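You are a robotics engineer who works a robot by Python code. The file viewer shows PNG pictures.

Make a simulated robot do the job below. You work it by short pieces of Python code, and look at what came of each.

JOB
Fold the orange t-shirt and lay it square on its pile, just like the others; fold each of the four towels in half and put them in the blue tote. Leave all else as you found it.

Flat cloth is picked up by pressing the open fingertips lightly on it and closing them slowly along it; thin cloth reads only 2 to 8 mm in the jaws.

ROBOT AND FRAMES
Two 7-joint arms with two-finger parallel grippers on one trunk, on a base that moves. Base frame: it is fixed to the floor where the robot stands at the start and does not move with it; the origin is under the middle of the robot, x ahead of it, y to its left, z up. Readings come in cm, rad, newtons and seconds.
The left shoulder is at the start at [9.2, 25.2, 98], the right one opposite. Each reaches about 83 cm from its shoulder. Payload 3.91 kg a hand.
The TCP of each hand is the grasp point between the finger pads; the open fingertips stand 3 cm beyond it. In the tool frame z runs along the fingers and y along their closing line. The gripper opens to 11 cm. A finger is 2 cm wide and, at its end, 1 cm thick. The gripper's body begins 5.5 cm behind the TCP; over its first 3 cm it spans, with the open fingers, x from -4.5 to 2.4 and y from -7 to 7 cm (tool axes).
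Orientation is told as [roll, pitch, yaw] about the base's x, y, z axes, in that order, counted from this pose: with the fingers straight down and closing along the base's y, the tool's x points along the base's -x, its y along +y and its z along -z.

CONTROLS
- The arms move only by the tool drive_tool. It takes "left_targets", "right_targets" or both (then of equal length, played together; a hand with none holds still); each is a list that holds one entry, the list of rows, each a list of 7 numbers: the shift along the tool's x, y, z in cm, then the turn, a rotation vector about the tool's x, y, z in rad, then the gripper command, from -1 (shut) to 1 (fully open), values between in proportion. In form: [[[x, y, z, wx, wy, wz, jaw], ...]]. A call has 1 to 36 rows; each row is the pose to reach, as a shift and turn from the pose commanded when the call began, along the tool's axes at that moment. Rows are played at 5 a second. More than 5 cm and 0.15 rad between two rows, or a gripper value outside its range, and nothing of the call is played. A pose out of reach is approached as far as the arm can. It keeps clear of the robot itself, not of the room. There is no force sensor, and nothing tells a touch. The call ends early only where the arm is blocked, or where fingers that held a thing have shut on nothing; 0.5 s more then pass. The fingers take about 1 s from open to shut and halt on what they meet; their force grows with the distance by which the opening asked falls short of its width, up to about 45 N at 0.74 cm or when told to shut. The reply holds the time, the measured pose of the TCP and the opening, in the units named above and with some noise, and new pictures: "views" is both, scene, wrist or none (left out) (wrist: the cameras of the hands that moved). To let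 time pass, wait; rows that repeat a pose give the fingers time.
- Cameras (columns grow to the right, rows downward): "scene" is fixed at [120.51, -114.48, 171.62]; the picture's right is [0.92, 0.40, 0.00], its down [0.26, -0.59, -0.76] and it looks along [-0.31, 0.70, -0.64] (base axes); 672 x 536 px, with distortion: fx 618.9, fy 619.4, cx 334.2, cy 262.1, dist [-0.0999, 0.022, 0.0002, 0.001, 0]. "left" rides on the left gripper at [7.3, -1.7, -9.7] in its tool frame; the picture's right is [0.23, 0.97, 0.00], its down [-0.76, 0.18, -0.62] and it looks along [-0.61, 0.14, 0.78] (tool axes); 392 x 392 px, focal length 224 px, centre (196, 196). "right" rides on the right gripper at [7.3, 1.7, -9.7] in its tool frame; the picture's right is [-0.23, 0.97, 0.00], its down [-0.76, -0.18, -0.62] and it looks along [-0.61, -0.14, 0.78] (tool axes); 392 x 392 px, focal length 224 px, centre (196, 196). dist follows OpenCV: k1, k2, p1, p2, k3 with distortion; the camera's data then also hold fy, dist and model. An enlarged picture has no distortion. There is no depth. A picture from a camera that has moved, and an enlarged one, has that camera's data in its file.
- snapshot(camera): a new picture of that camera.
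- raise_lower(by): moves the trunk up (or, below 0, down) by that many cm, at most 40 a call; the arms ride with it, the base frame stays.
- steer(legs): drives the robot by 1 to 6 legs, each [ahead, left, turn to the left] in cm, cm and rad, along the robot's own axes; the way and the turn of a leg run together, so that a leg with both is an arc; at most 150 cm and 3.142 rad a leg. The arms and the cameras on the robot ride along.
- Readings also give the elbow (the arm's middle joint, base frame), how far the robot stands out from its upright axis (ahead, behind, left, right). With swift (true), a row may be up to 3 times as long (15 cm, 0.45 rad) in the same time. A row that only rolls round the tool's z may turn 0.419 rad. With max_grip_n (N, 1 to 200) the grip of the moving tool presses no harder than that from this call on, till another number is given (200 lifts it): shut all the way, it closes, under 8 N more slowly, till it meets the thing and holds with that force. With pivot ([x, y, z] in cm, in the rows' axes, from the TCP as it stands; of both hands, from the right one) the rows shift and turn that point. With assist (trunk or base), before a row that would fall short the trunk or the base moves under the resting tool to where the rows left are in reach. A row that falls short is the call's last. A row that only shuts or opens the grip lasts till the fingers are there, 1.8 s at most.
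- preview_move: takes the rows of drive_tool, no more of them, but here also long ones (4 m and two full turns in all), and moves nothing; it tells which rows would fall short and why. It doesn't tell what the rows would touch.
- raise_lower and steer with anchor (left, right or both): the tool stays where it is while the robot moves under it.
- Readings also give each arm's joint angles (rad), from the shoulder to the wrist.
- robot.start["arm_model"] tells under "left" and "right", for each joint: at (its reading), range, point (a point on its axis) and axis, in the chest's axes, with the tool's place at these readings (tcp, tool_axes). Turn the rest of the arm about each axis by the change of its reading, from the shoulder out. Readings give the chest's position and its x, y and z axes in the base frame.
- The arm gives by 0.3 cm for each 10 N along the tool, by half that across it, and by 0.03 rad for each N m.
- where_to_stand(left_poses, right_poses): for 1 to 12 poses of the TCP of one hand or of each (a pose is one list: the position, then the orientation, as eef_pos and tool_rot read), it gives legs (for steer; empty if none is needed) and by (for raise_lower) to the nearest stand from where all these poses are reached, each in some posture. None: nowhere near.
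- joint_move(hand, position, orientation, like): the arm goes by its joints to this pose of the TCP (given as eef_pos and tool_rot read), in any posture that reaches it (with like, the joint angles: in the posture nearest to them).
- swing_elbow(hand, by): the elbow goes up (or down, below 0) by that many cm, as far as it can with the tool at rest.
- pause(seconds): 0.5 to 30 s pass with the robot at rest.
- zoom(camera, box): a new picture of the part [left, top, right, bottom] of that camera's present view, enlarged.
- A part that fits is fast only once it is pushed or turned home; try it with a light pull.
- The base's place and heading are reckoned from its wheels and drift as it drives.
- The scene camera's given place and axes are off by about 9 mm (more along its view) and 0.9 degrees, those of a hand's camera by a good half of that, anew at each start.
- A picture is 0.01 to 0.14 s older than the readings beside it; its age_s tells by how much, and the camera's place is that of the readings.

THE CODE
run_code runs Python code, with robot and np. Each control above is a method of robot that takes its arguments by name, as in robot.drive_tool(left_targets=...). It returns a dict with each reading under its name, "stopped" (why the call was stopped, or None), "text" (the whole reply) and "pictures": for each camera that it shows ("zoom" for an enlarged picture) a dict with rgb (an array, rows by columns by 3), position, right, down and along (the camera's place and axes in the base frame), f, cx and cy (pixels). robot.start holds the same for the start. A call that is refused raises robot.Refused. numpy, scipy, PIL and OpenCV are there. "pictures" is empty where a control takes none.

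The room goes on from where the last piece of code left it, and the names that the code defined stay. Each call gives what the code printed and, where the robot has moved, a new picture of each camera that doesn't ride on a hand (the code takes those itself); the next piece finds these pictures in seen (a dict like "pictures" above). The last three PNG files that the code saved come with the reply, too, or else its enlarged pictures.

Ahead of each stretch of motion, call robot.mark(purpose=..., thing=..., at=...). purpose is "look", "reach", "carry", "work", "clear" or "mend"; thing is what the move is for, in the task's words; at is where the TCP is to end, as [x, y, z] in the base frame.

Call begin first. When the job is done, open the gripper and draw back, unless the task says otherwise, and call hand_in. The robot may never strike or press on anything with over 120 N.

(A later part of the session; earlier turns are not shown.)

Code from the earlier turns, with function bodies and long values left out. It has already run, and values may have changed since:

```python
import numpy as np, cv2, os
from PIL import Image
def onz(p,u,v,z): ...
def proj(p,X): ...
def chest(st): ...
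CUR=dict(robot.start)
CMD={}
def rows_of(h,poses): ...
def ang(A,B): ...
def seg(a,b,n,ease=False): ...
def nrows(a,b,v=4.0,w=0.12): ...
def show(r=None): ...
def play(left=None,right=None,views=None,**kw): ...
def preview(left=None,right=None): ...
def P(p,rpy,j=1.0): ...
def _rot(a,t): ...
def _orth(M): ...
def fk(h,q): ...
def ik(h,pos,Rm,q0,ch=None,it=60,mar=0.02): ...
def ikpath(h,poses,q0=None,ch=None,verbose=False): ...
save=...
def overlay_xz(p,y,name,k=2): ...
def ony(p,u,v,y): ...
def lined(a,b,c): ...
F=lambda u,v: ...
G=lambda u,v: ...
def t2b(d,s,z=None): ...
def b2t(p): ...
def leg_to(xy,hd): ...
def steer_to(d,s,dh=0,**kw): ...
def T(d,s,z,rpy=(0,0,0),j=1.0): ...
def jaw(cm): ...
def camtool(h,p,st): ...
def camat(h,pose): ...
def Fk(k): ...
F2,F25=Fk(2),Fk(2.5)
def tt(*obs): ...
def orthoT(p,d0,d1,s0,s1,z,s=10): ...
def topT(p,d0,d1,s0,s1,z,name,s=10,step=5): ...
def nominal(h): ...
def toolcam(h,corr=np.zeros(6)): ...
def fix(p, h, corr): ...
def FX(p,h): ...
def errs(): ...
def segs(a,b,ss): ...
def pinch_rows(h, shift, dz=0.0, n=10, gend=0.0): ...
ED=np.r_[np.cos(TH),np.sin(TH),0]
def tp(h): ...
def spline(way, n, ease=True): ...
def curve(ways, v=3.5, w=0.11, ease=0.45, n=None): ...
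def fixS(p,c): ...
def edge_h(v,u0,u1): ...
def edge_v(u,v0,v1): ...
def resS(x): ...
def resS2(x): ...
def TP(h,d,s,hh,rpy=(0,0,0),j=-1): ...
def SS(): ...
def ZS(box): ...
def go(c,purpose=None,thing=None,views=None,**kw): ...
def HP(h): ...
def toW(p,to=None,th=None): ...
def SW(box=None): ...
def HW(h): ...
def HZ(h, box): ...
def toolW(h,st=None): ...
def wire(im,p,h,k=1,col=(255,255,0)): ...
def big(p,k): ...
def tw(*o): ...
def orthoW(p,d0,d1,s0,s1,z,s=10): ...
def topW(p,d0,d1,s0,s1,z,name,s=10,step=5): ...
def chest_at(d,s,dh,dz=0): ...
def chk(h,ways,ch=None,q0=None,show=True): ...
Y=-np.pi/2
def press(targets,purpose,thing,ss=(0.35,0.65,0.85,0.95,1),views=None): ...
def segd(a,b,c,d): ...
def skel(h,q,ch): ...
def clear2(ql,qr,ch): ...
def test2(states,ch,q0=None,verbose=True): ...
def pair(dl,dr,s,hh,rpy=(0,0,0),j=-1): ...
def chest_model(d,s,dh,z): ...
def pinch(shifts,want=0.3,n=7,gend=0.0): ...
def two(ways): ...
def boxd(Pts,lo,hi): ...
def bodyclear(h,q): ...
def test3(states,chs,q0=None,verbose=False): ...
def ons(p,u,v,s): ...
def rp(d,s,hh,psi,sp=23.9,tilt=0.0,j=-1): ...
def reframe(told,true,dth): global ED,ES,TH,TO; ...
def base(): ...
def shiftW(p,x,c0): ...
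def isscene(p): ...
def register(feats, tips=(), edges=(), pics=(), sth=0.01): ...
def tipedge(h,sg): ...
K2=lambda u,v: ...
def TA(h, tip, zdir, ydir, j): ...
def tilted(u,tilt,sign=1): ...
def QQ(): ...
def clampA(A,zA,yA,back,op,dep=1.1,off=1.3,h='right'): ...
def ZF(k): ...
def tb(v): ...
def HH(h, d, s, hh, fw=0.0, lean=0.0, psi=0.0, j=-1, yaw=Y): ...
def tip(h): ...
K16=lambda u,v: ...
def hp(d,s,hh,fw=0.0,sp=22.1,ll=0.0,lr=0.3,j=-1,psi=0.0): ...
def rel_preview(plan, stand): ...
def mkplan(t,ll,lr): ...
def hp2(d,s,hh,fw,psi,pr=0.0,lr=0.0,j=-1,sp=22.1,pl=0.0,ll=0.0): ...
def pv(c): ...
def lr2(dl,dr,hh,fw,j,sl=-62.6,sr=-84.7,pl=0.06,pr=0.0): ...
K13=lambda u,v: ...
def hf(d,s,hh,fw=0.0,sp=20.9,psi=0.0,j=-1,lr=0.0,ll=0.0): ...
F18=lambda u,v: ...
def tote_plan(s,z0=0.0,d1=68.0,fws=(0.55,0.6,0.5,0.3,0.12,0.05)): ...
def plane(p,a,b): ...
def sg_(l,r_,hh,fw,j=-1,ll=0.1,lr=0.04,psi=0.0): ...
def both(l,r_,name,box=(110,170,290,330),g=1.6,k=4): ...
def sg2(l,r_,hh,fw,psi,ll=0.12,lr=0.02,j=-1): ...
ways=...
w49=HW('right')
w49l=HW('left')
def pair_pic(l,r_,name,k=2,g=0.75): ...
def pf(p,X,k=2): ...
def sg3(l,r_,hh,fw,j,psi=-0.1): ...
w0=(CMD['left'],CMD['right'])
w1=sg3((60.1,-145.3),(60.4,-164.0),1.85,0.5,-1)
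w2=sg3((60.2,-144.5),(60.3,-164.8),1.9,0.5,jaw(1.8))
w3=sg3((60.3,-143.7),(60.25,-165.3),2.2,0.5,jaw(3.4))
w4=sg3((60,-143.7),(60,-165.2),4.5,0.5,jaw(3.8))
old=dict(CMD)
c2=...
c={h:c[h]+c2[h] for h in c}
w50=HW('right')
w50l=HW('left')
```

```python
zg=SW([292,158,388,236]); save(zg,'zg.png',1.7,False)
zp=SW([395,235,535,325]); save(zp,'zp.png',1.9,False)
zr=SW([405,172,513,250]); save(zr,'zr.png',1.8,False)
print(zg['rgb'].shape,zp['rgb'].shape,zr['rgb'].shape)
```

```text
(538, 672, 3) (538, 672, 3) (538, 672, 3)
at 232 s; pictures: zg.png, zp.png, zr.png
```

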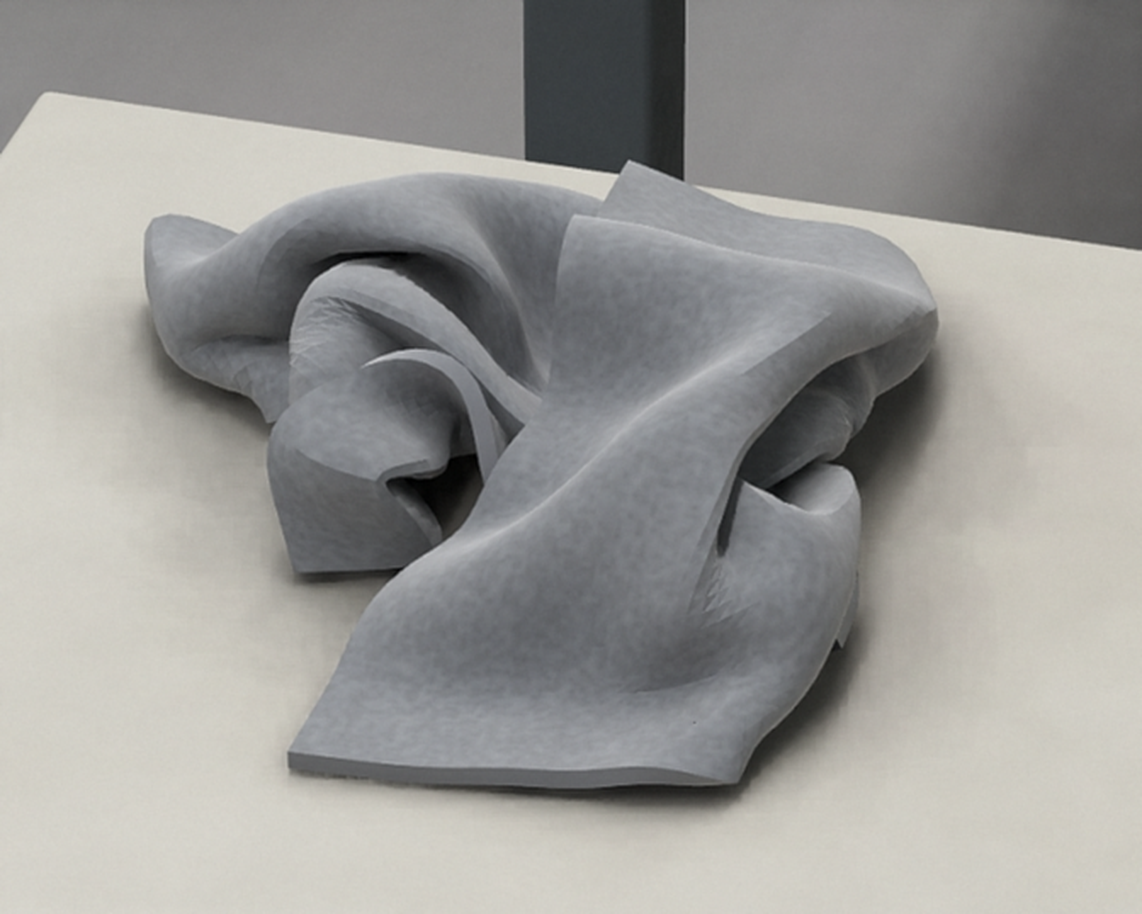

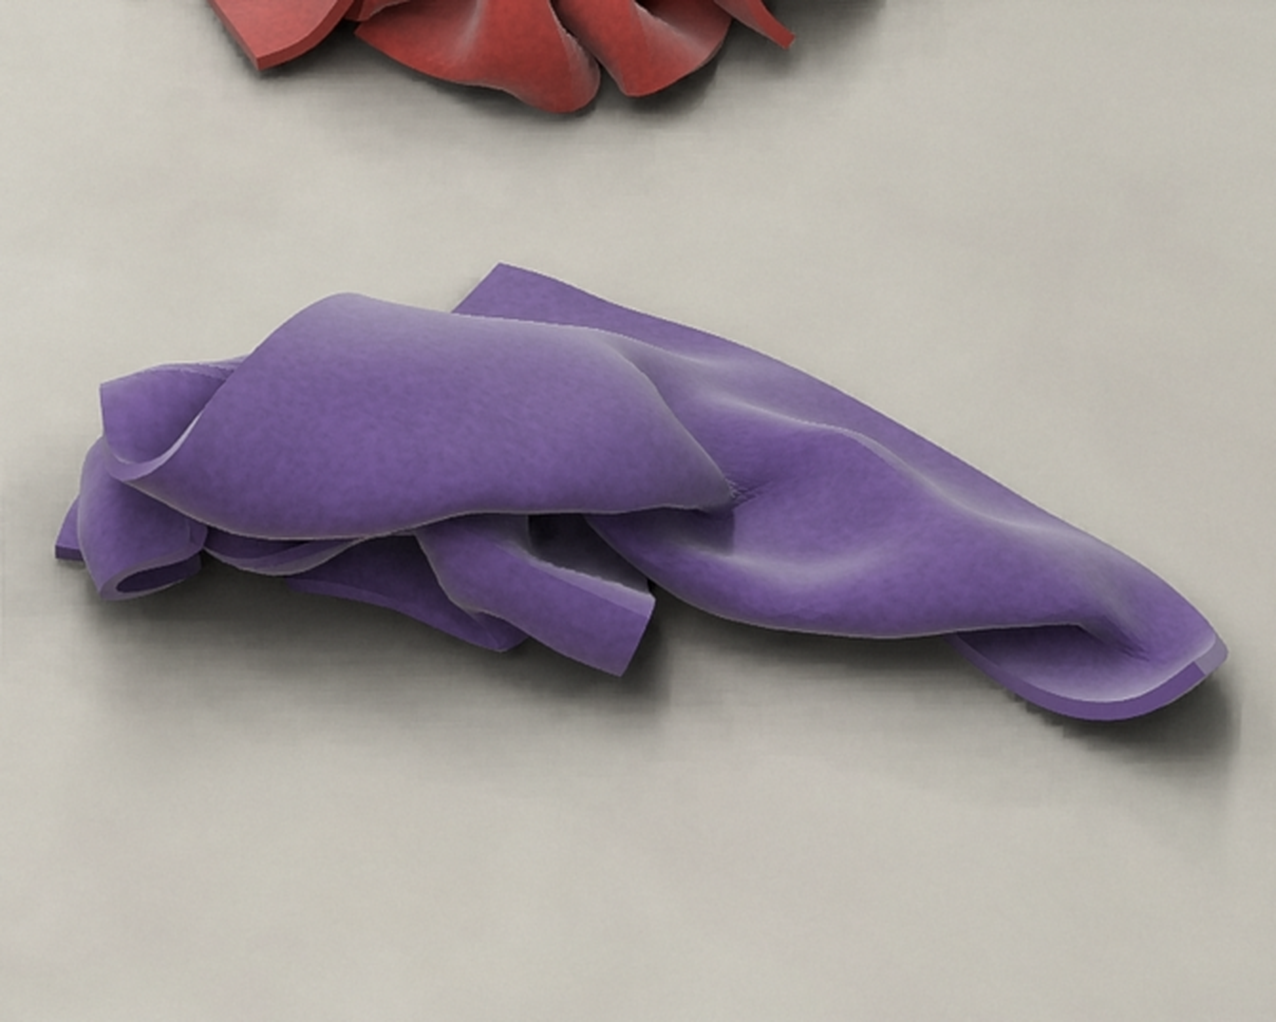

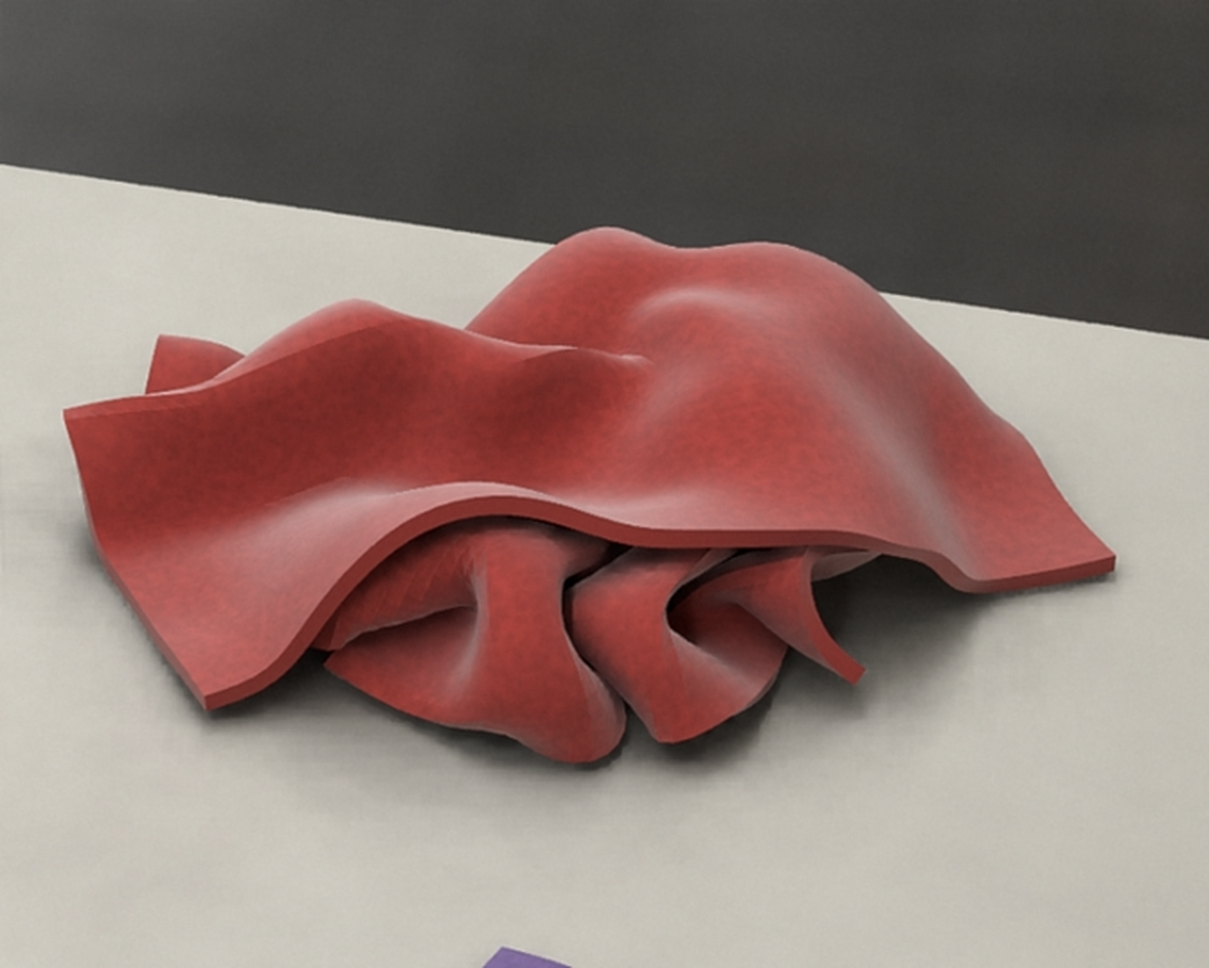

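```python
reframe((46,-152.5),(46.8,-152.9),0.0)
print(base())
robot.mark(purpose='reach',thing='grey towel',at=list(map(float,t2b(12.6,-28.5,104))))
r=steer_to(-46.7,-12.5,0)
sc=SW(); im=big(sc,2); wire(im,sc,'left',2); wire(im,sc,'right',2); Image.fromarray(im).save('sc.png')
w51=HW('right'); w51l=HW('left'); pair_pic(w51l,w51,'w51.png',g=1)
```

```text
[ -12.51 -147.91    0.01]
base in table frame [-45.85 -11.66] -0.01622697600052271
at 244 s; pictures: scene, sc.png, w51.png
```

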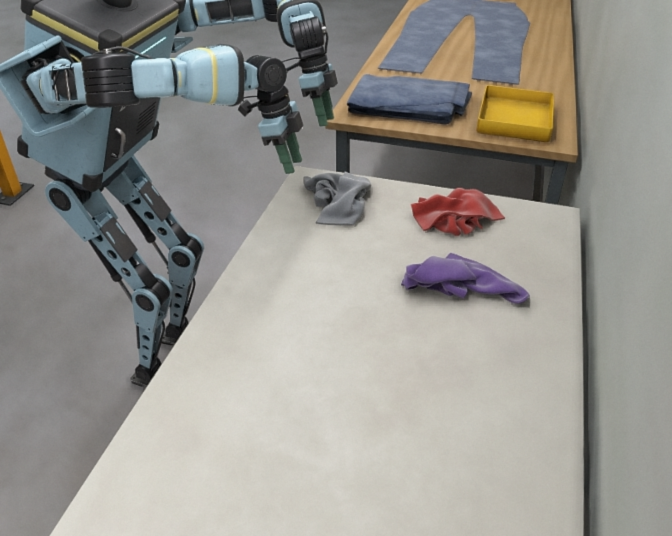

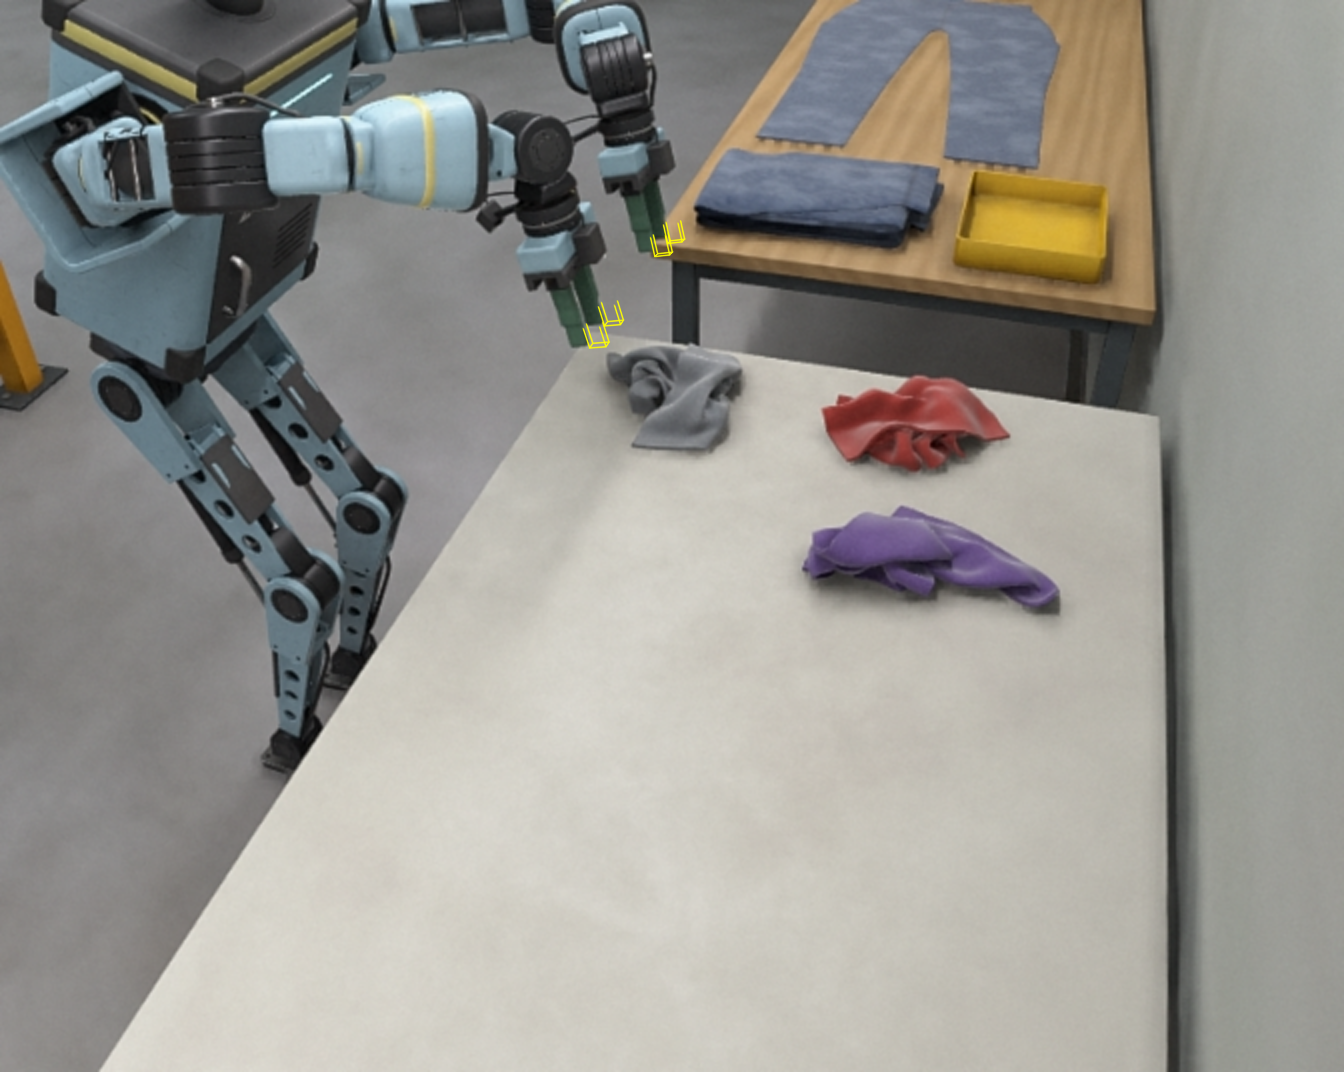

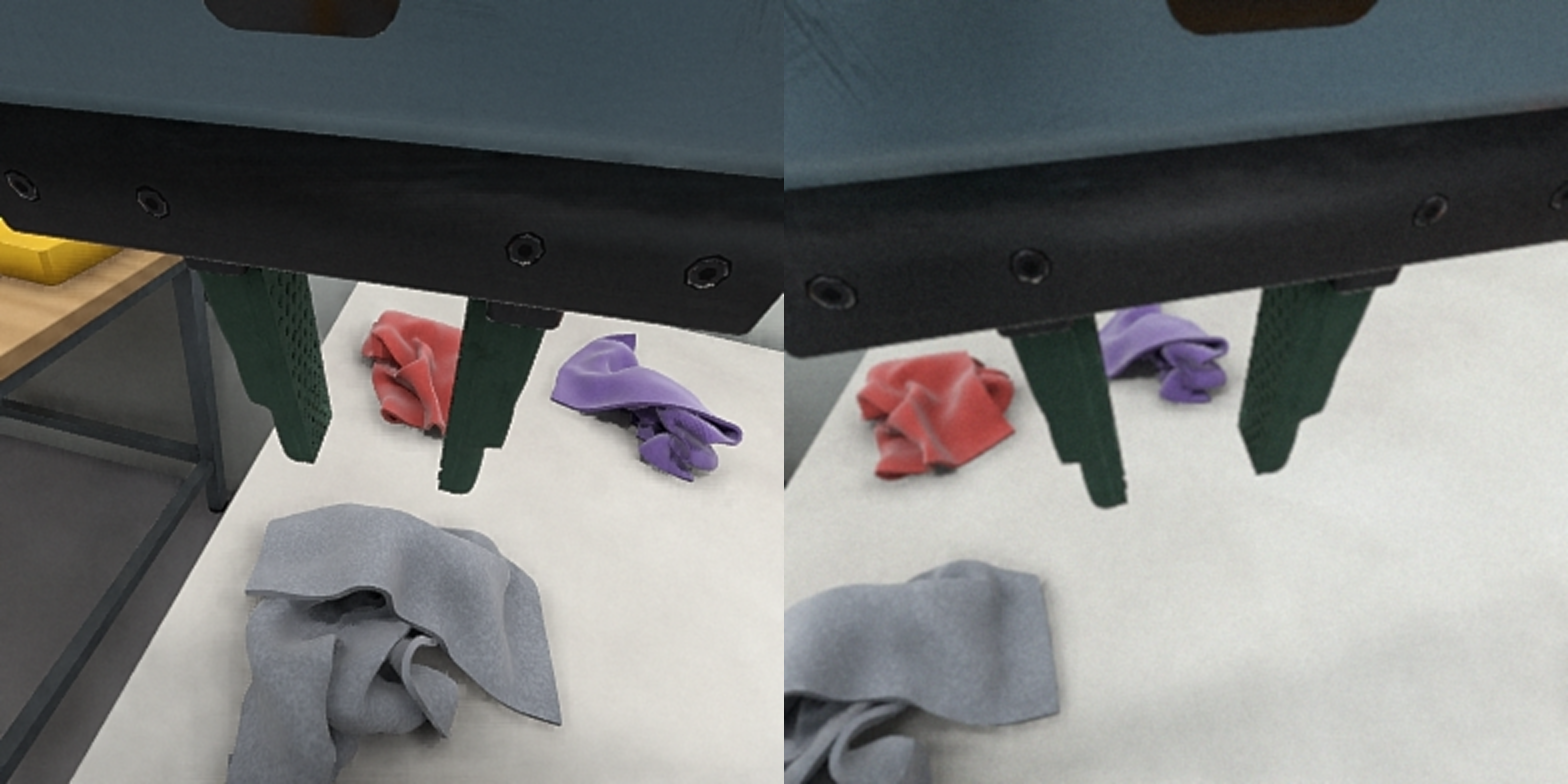

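```python
Kk=lambda k:(lambda u,v:((u+0.5)/k-0.5,(v+0.5)/k-0.5))
K17,K18,K19=Kk(1.7),Kk(1.8),Kk(1.9)
fA=[(zg,*K17(288,757)),(w51l,*F2(561,724)),(w51,*F2(274,713))]
fB=[(zg,*K17(630,161)),(w51l,*F2(246,593))]
fP=[(zp,*K19(499,264)),(w51l,*F2(551,401))]
fC=[(zr,*K18(207,701)),(w51,*F2(229,433))]
x=register([fA,fB,fP,fC],pics=[w51,w51l],sth=0.03)
for f in(fA,fB,fP,fC): print(tw(*f))
print(base())
zpl=HZ('left',[265,150,385,255]); save(zpl,'zpl.png',2.6)
zpr=HZ('right',[145,140,235,215]); save(zpr,'zpr.png',2.0)
zgl=HZ('left',[105,240,295,392]); save(zgl,'zgl.png',2.6)
```

```text
drift [-1.83 -0.14] 0.008 max res 1.9
(array([ 13.26, -20.7 ,  80.42]), array([0.26, 0.2 , 0.39]))
(array([14.7 ,  0.12, 83.53]), array([0.17, 0.17]))
(array([ 47.59, -23.63,  79.95]), array([0.32, 0.32]))
(array([ 40.23, -16.85,  80.87]), array([0.24, 0.24]))
[-47.72 -12.25  -0.01]
at 244 s; pictures: zpl.png, zpr.png, zgl.png
```

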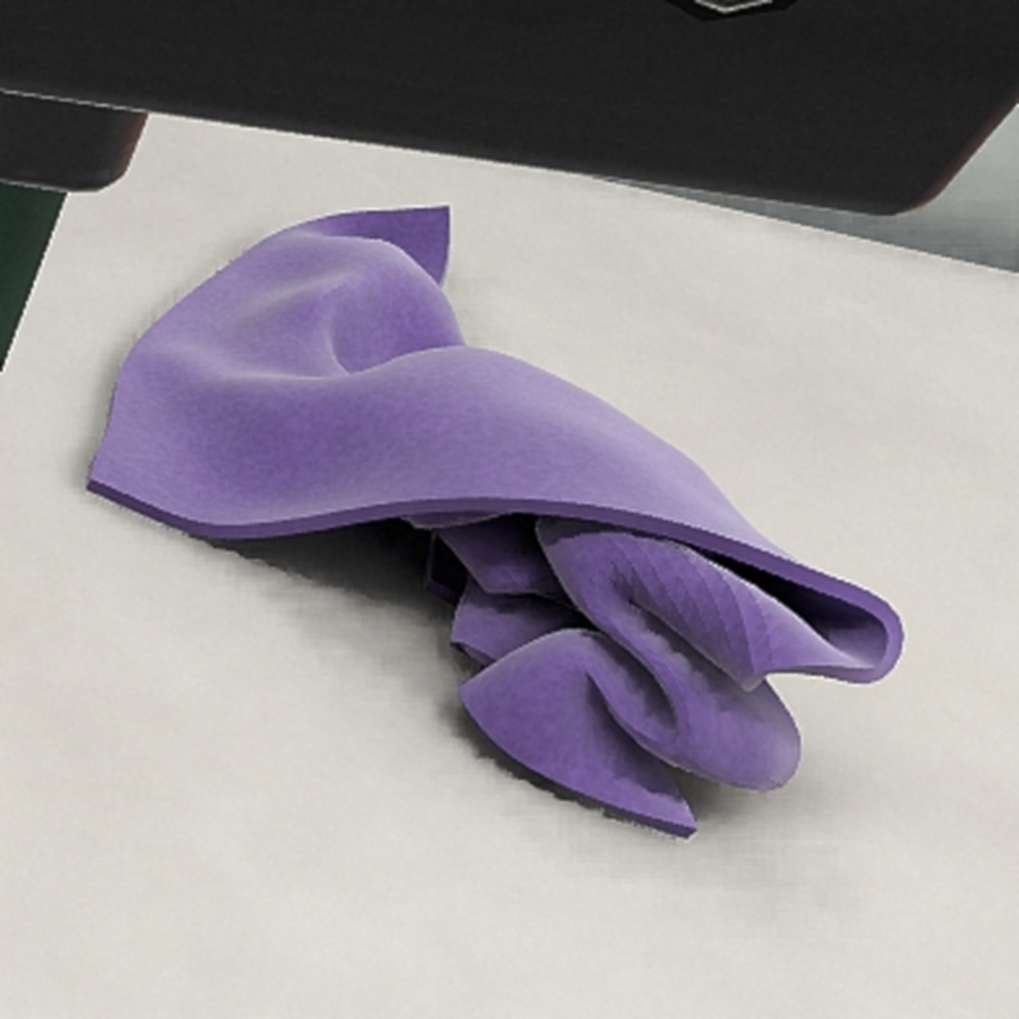

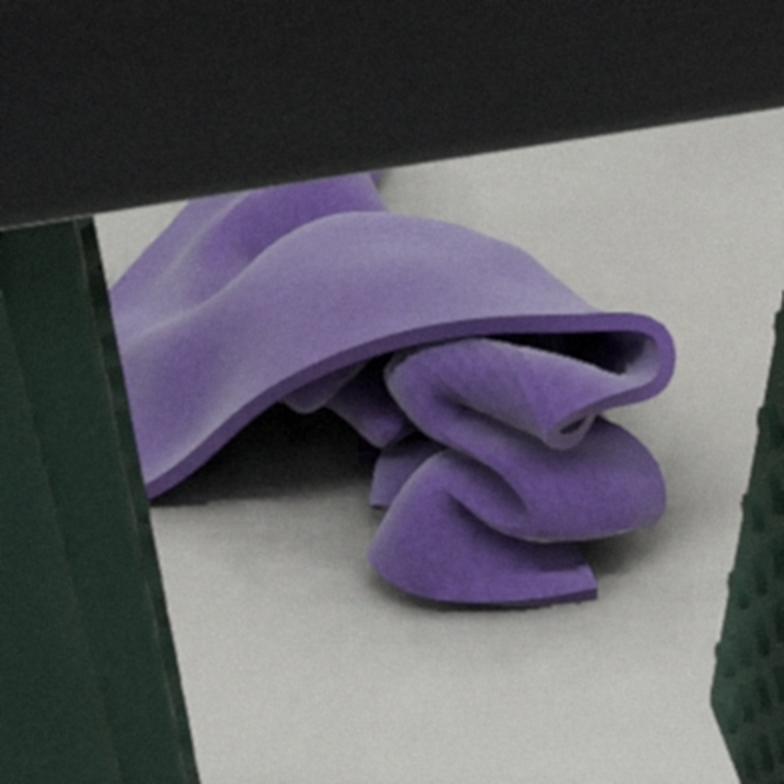

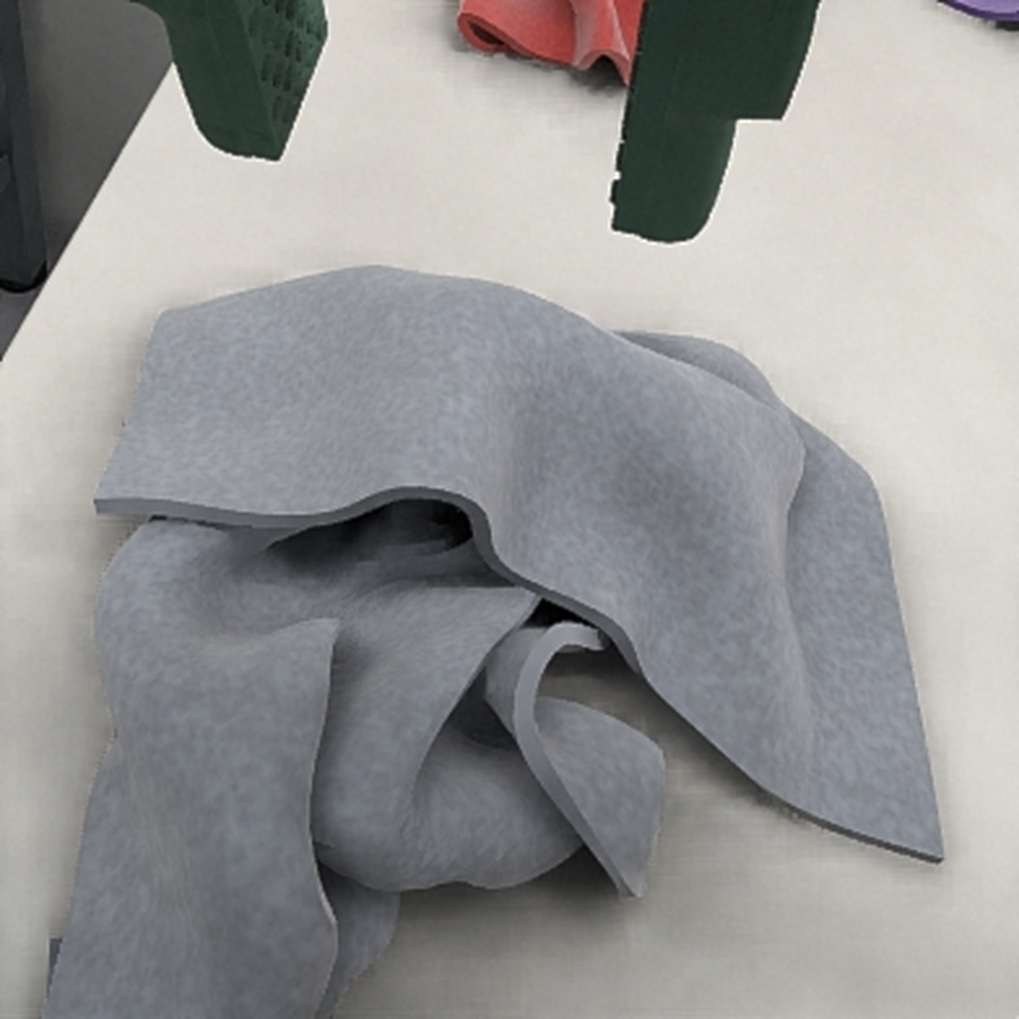

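```python
A=np.array([13.26,-20.7,80.42]); B=np.array([14.7,0.12,83.53])
zB,yB=tilted((np.cos(-0.6),np.sin(-0.6)),0.75,1)
preB=clampA(B,zB,yB,4.2,3.6,h='left')
midL=HH('left',9.5,0.5,13,0.5,0,-0.3,jaw(3.6),yaw=Y*0.55); midR=HH('right',12.5,-23.5,12,0.15,0,0,jaw(3.6),yaw=Y*0.55)
preA=HH('right',14.4,-19.4,3.6,0.08,0,0.0,jaw(3.4))
c=curve({'left':[midL,preB],'right':[midR,preA]},v=3.5,w=0.13,ease=0.25); print(len(c['left']))
print(test3([(c['left'][i],c['right'][i]) for i in(0,len(c['left'])//2,-1)],chest(CUR),QQ(),True)[:4])
r=go(c,'reach','grey towel')
w52=HW('right'); w52l=HW('left'); pair_pic(w52l,w52,'w52.png',g=0.9)
za=HZ('left',[120,200,280,360]); save(za,'za.png',2.4)
z52=SW([285,140,395,240]); im=big(z52,1.6); wire(im,z52,'left',1.6);wire(im,z52,'right',1.6); Image.fromarray(im).save('z52.png')
```

```text
17
0 err 0.00 clear 7.5 body 18.9 [ 2.07  0.41 -1.63  1.52  1.48 -1.36  1.02] [ 2.33  0.5  -2.    1.55 -1.43  1.2  -2.07]
1 err 0.00 clear 8.8 body 18.0 [ 2.03  0.66 -1.82  1.87  1.12 -1.08  0.22] [ 2.18  0.3  -2.05  1.35 -1.39  1.14 -1.3 ]
2 err 0.00 clear 8.1 body 16.0 [ 1.96  0.7  -2.05  1.73  0.82 -0.51 -0.61] [ 1.97  0.09 -2.06  0.97 -1.34  1.12 -0.73]
(np.float64(0.0001304044555892844), np.float64(7.53220070567064), np.float64(16.009556113087665), np.float64(0.48795747025918695))
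{'left': [-0.01, -0.03, -0.01, 3.54], 'right': [-0.11, -0.03, 0.02, 3.54]}
at 248 s; pictures: scene, w52.png, za.png, z52.png
```

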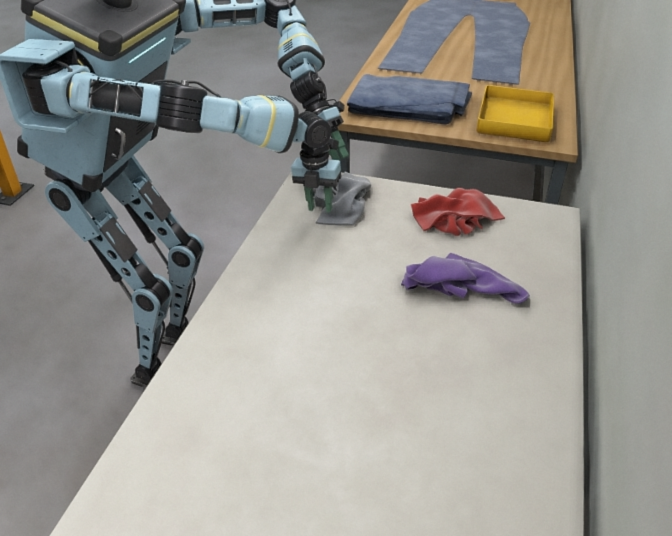

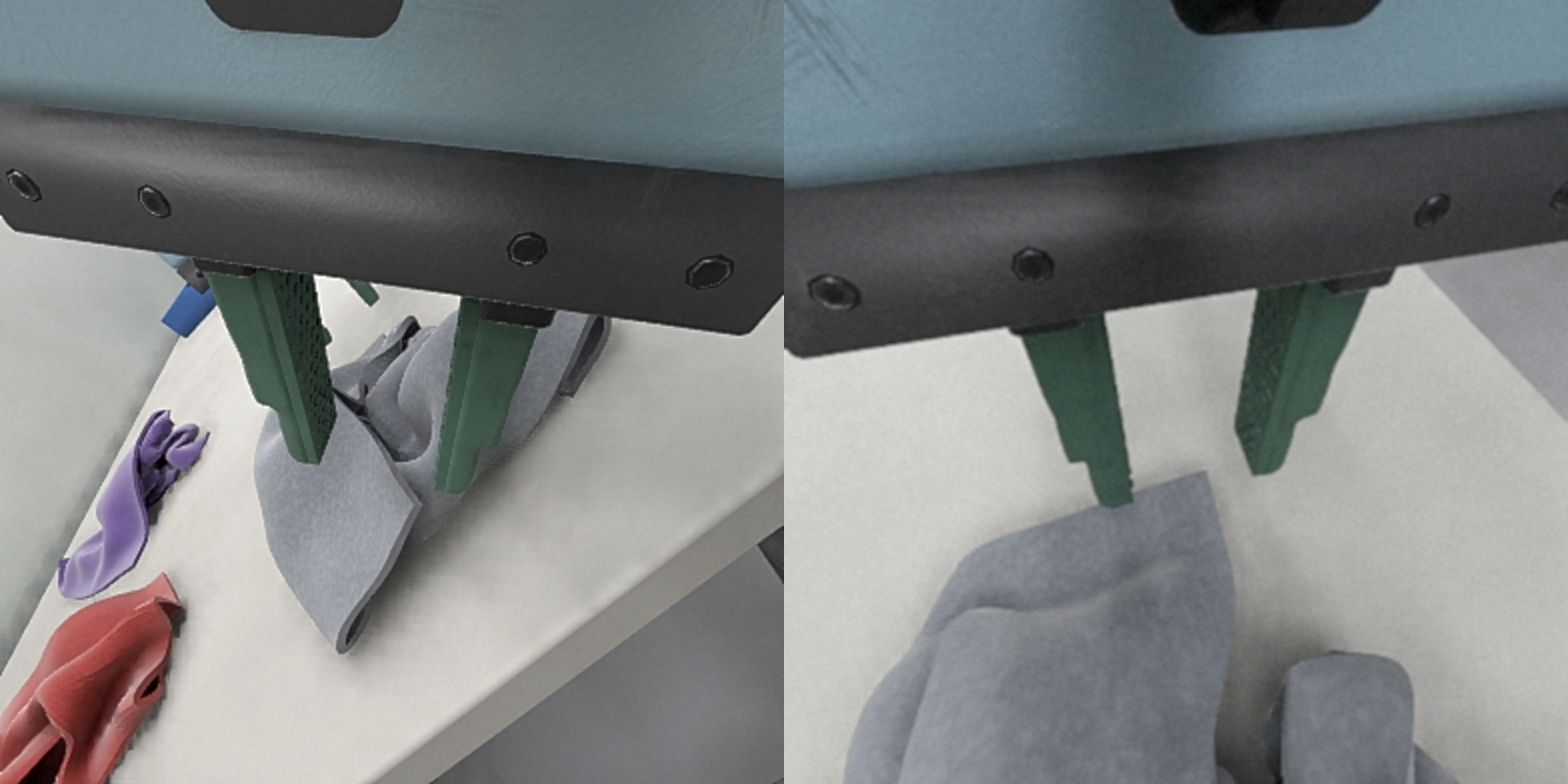

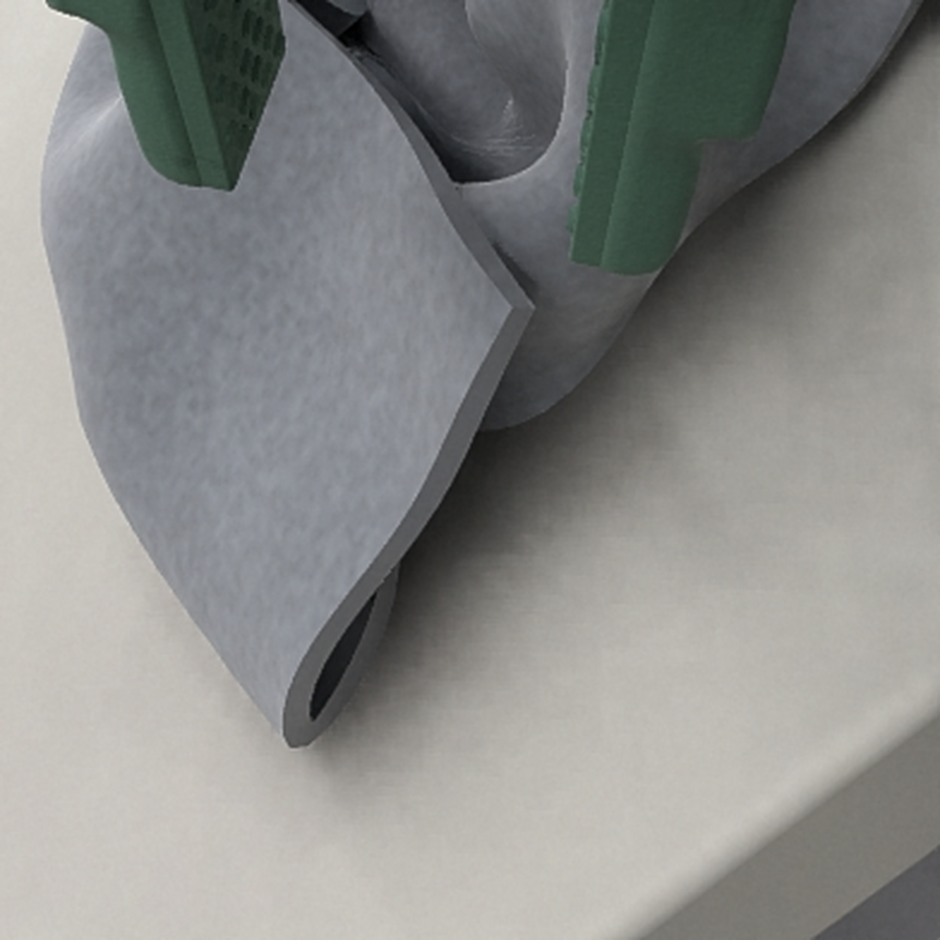

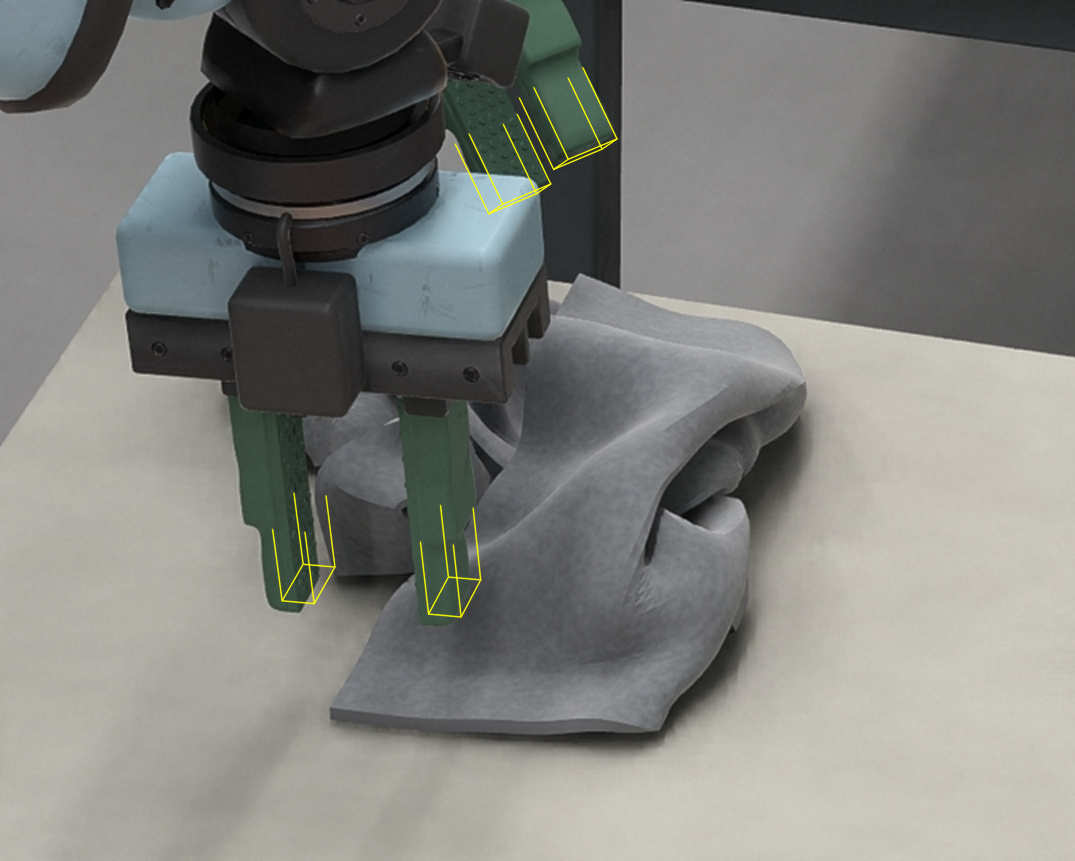

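```python
print(za['rgb'].shape)
def ZK(k): return lambda u,v:(392-u/k,392-v/k)
Bt=tw((za,*ZK(2.4)(513,306)),(zgl,*ZK(2.6)(95,499))); Bb=tw((za,*ZK(2.4)(535,307)),(zgl,*ZK(2.6)(97,513))); print(Bt,Bb)
print('with scene',tw((za,*ZK(2.4)(513,306)),(zgl,*ZK(2.6)(95,499)),(z52,*K16(580,274))))
print('hump contact',tw((za,*ZK(2.4)(495,245)),(zgl,*ZK(2.6)(152,519))))
print('fold end',tw((za,*ZK(2.4)(290,742)),(zgl,*ZK(2.6)(162,313))))
print('A',tw((w52,*F2(1203-784,472)),(w51,*F2(274,713))),onz(w52,*F2(1203-784,472),80.8),onz(w52,*F2(1220-784,520),80.8),onz(w52,*F2(1234-784,590),80.9),onz(w52,*F2(1050-784,521),80.8))
```

```text
(392, 392, 3)
(array([14.76,  0.17, 83.34]), array([0.03, 0.03])) (array([14.63,  0.08, 82.99]), array([0.02, 0.02]))
with scene (array([14.75,  0.23, 83.46]), array([0.07, 0.09, 0.1 ]))
hump contact (array([14.76, -1.2 , 83.12]), array([0.01, 0.01]))
fold end (array([21.36,  1.25, 81.05]), array([0., 0.]))
A (array([ 13.54, -20.68,  80.63]), array([0.07, 0.07])) [ 13.51 -20.55  80.8 ] [ 13.42 -18.54  80.8 ] [ 13.66 -16.14  80.9 ] [ 19.48 -20.1   80.8 ]
at 248 s; pictures: none, as the robot has not moved
```

```python
Bg=np.array([14.7,0.12,83.17])+0.35*np.array([0.565,0.825,0])
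gB=clampA(Bg,zB,yB,0,3.6,dep=1.05,off=1.1,h='left')
gA=HH('right',14.9,-19.3,0.05,0.08,0,0,jaw(3.5))
r=press({'left':gB,'right':gA},'reach','grey towel',ss=(0.35,0.7,0.92,1))
both(None,None,'b53.png',g=1.2)
z53=SW([305,195,355,235]); save(z53,'z53.png',1.0,False)
```

```text
{'left': [-0.04, 0.09, -0.06, 3.54], 'right': [-0.01, -0.03, 0.17, 3.54]}
at 250 s; pictures: scene, b53.png, z53.png
```

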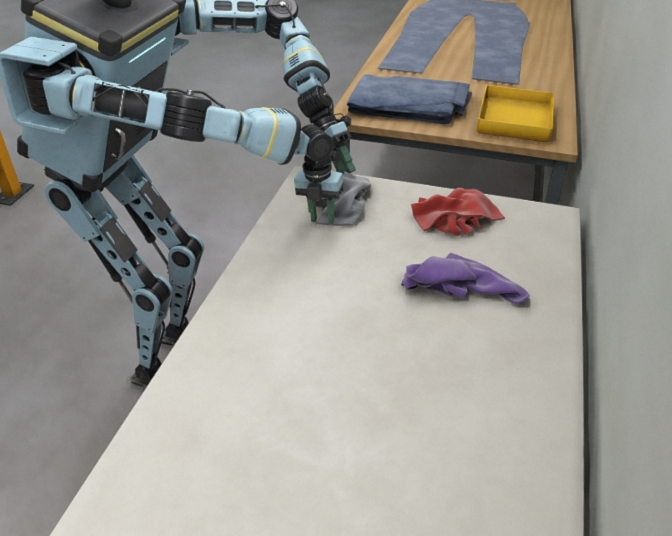

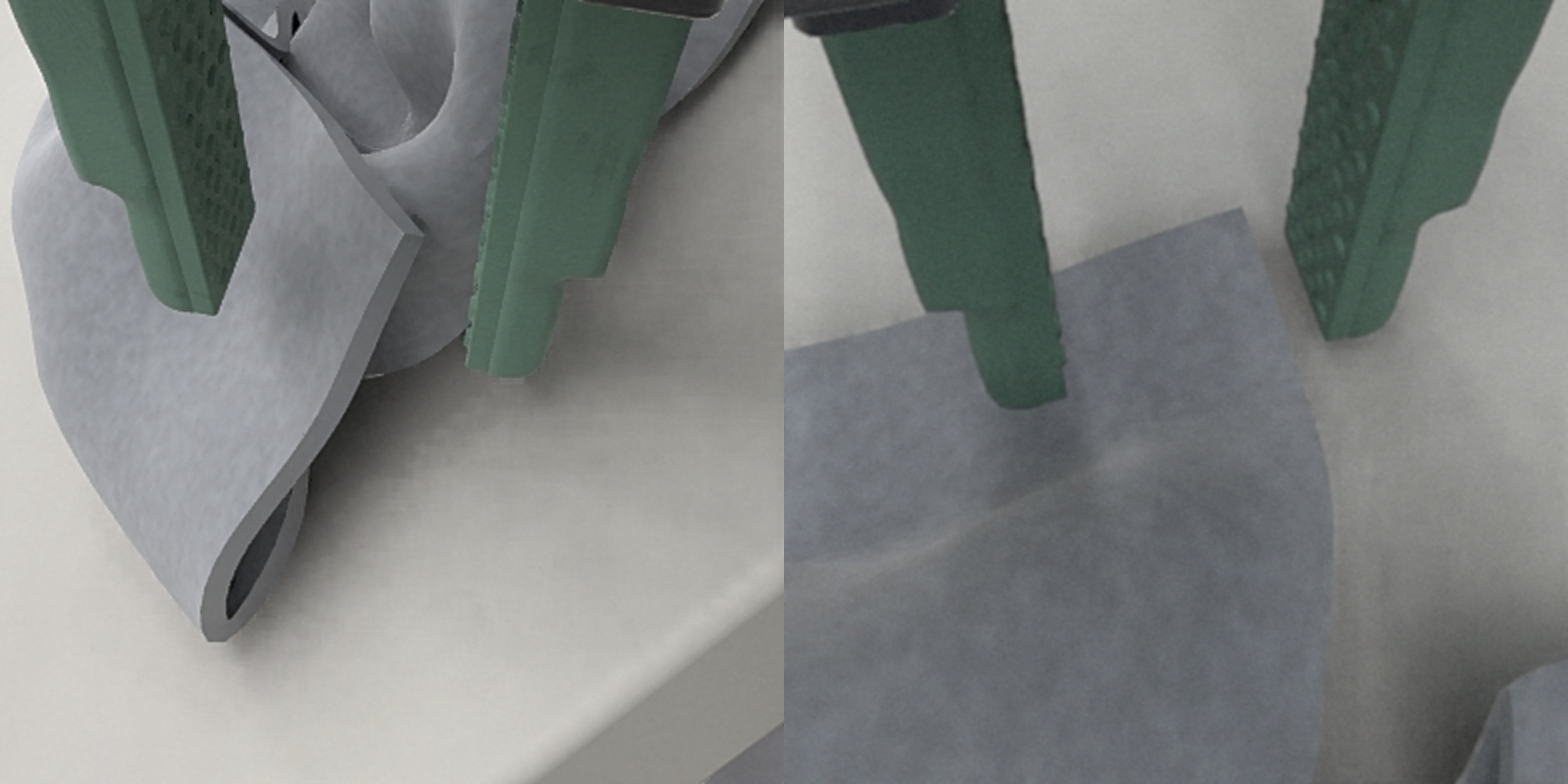

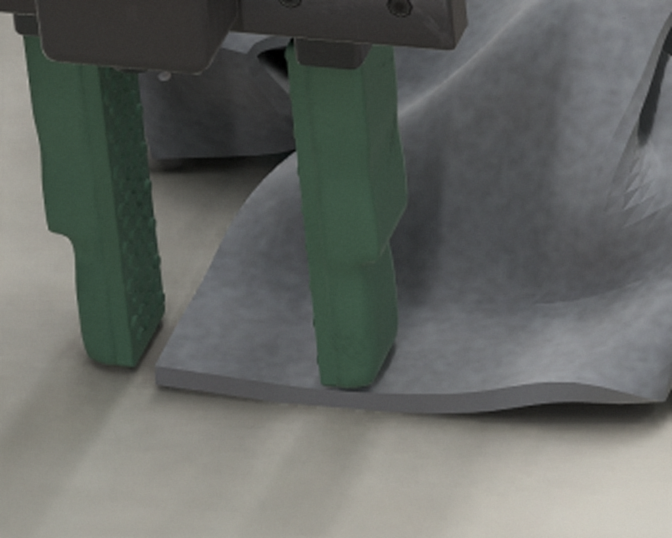

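```python
yu=yB if yB[2]>0 else -yB
c={'left':pinch_rows('left',0.25*tb(yu),0,7),'right':pinch_rows('right',1.5*ED,-0.08,7)}
r=play(**c); print(errs())
both(None,None,'b54.png',g=1.2)
z54=SW([305,195,355,235]); save(z54,'z54.png',1.0,False)
```

```text
{'left': [-0.12, 0.08, -0.01, 0.24], 'right': [-0.05, -0.04, 0.33, 0.58]}
at 252 s; pictures: scene, b54.png, z54.png
```

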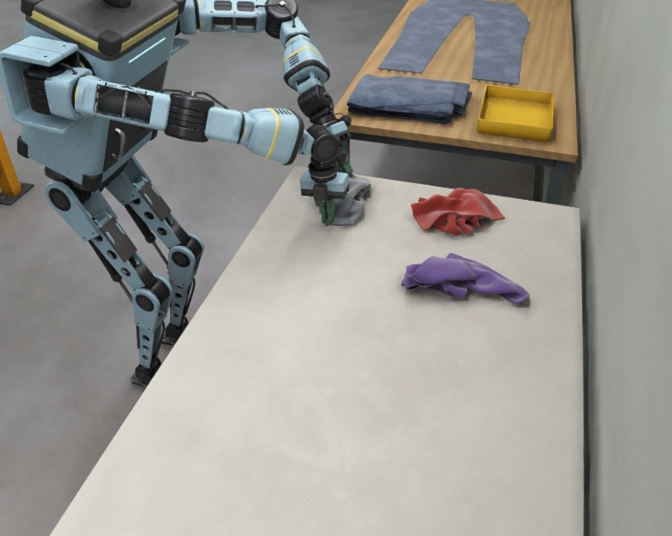

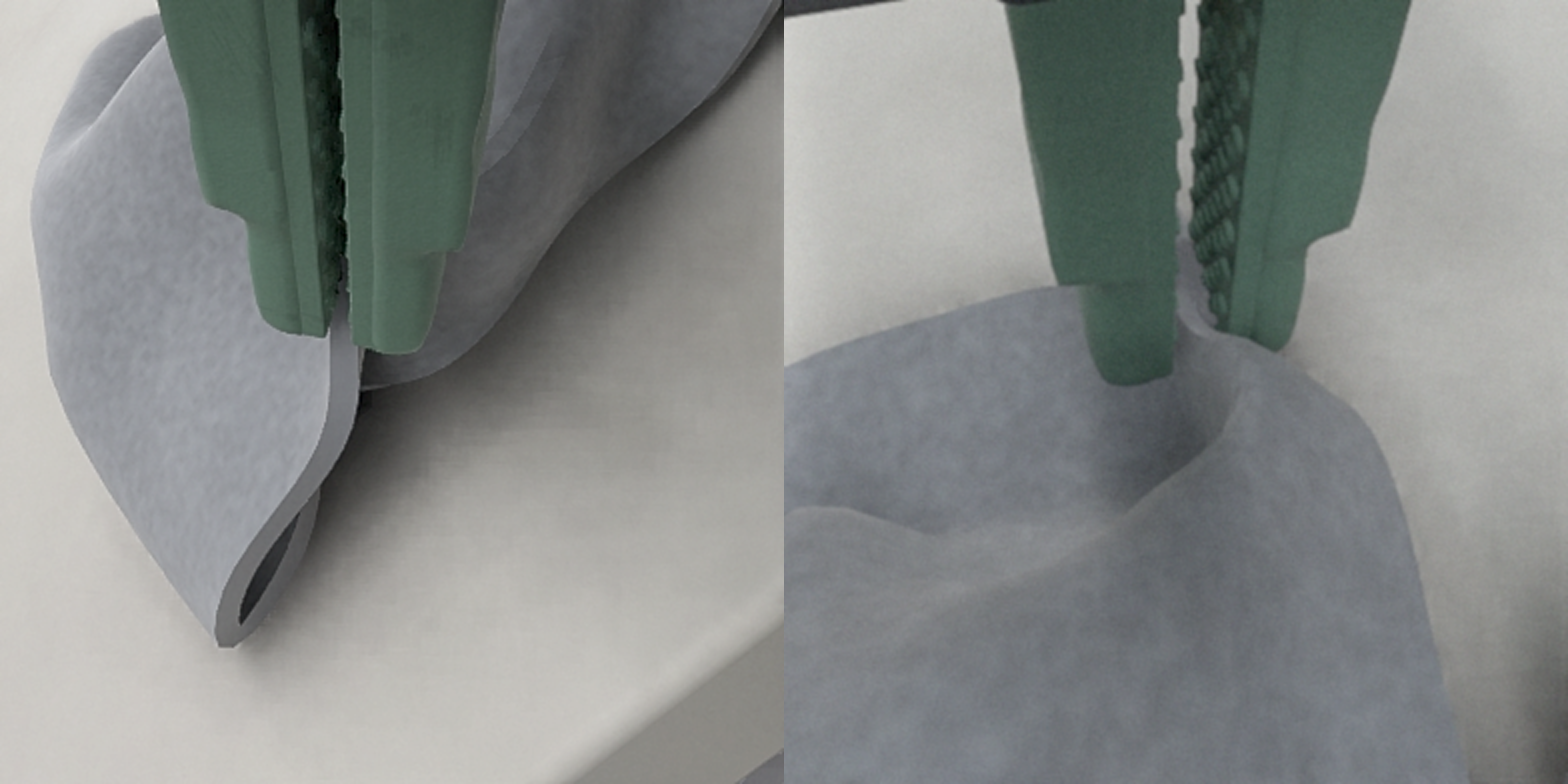

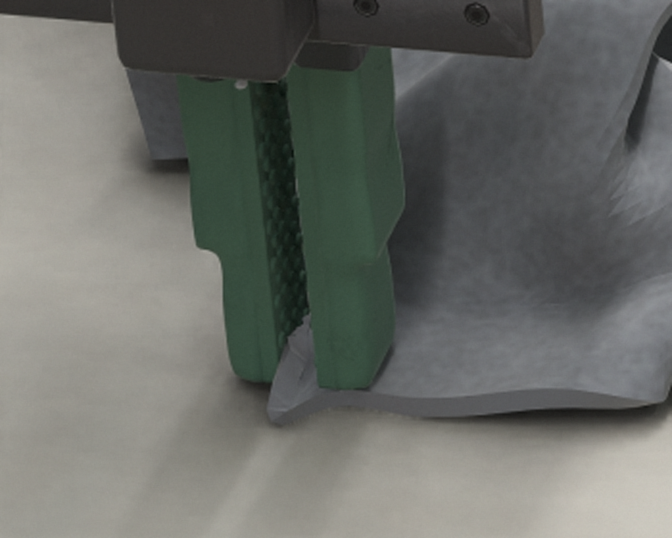

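```python
print(tip('left'),tip('right'))
def hq(d,s,hh,fw,sp=22.3,ll=0.45,lr=0.0,psi=0.0,j=-1,pl=0.0,pr=0.0):
    e=np.array([-np.sin(psi),np.cos(psi)])*sp/2
    return (HH('left',d+e[0],s+e[1],hh,fw,ll,psi+pl,j),HH('right',d-e[0],s-e[1],hh-0.2,fw,lr,psi+pr,j))
w1=(HH('left',15.5,-0.7,8.5,0.6,0.35,-0.1),HH('right',16,-20.3,7,0.1,0,0))
ways=[w1,hq(13,-11.3,20,0.3,21.5),hq(9,-12,34,0.25,22.2),hq(3,-12.5,46,0.3,22.4)]
c=curve(two(ways),v=3.2)
print(test3([(c['left'][i],c['right'][i]) for i in(0,len(c['left'])//2,-1)],chest(CUR),QQ(),True)[:4])
r=go(c,'work','grey towel')
z55=SW([170,0,400,240]); im=big(z55,1.8); Image.fromarray(im).save('z55.png')
w55=HW('right'); w55l=HW('left'); pair_pic(w55l,w55,'w55.png',g=0.9)
```

```text
[16.3  -0.55 83.32] [ 16.4  -19.3   80.37]
0 err 0.00 clear 6.9 body 15.7 [ 1.92  0.59 -2.06  1.56  0.89 -0.44 -0.6 ] [ 1.88  0.01 -2.05  0.75 -1.32  1.12 -0.86]
1 err 0.00 clear 8.6 body 16.2 [ 2.28  0.66 -1.91  1.59  1.92 -0.91 -0.8 ] [ 2.39  0.33 -2.01  1.49 -1.39  1.19 -0.49]
2 err 0.00 clear 11.6 body 11.4 [ 2.61  0.7  -1.64  1.65  2.11 -1.34 -0.61] [ 2.67  0.43 -1.66  1.51 -1.2   1.67 -0.5 ]
(np.float64(0.00017909319455580301), np.float64(6.906983823370695), np.float64(11.352664042045632), np.float64(0.29664832671513314))
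{'left': [-0.06, 0.08, -0.01, 0.2], 'right': [-0.03, -0.05, -0.09, 0.54]}
at 257 s; pictures: scene, z55.png, w55.png
```

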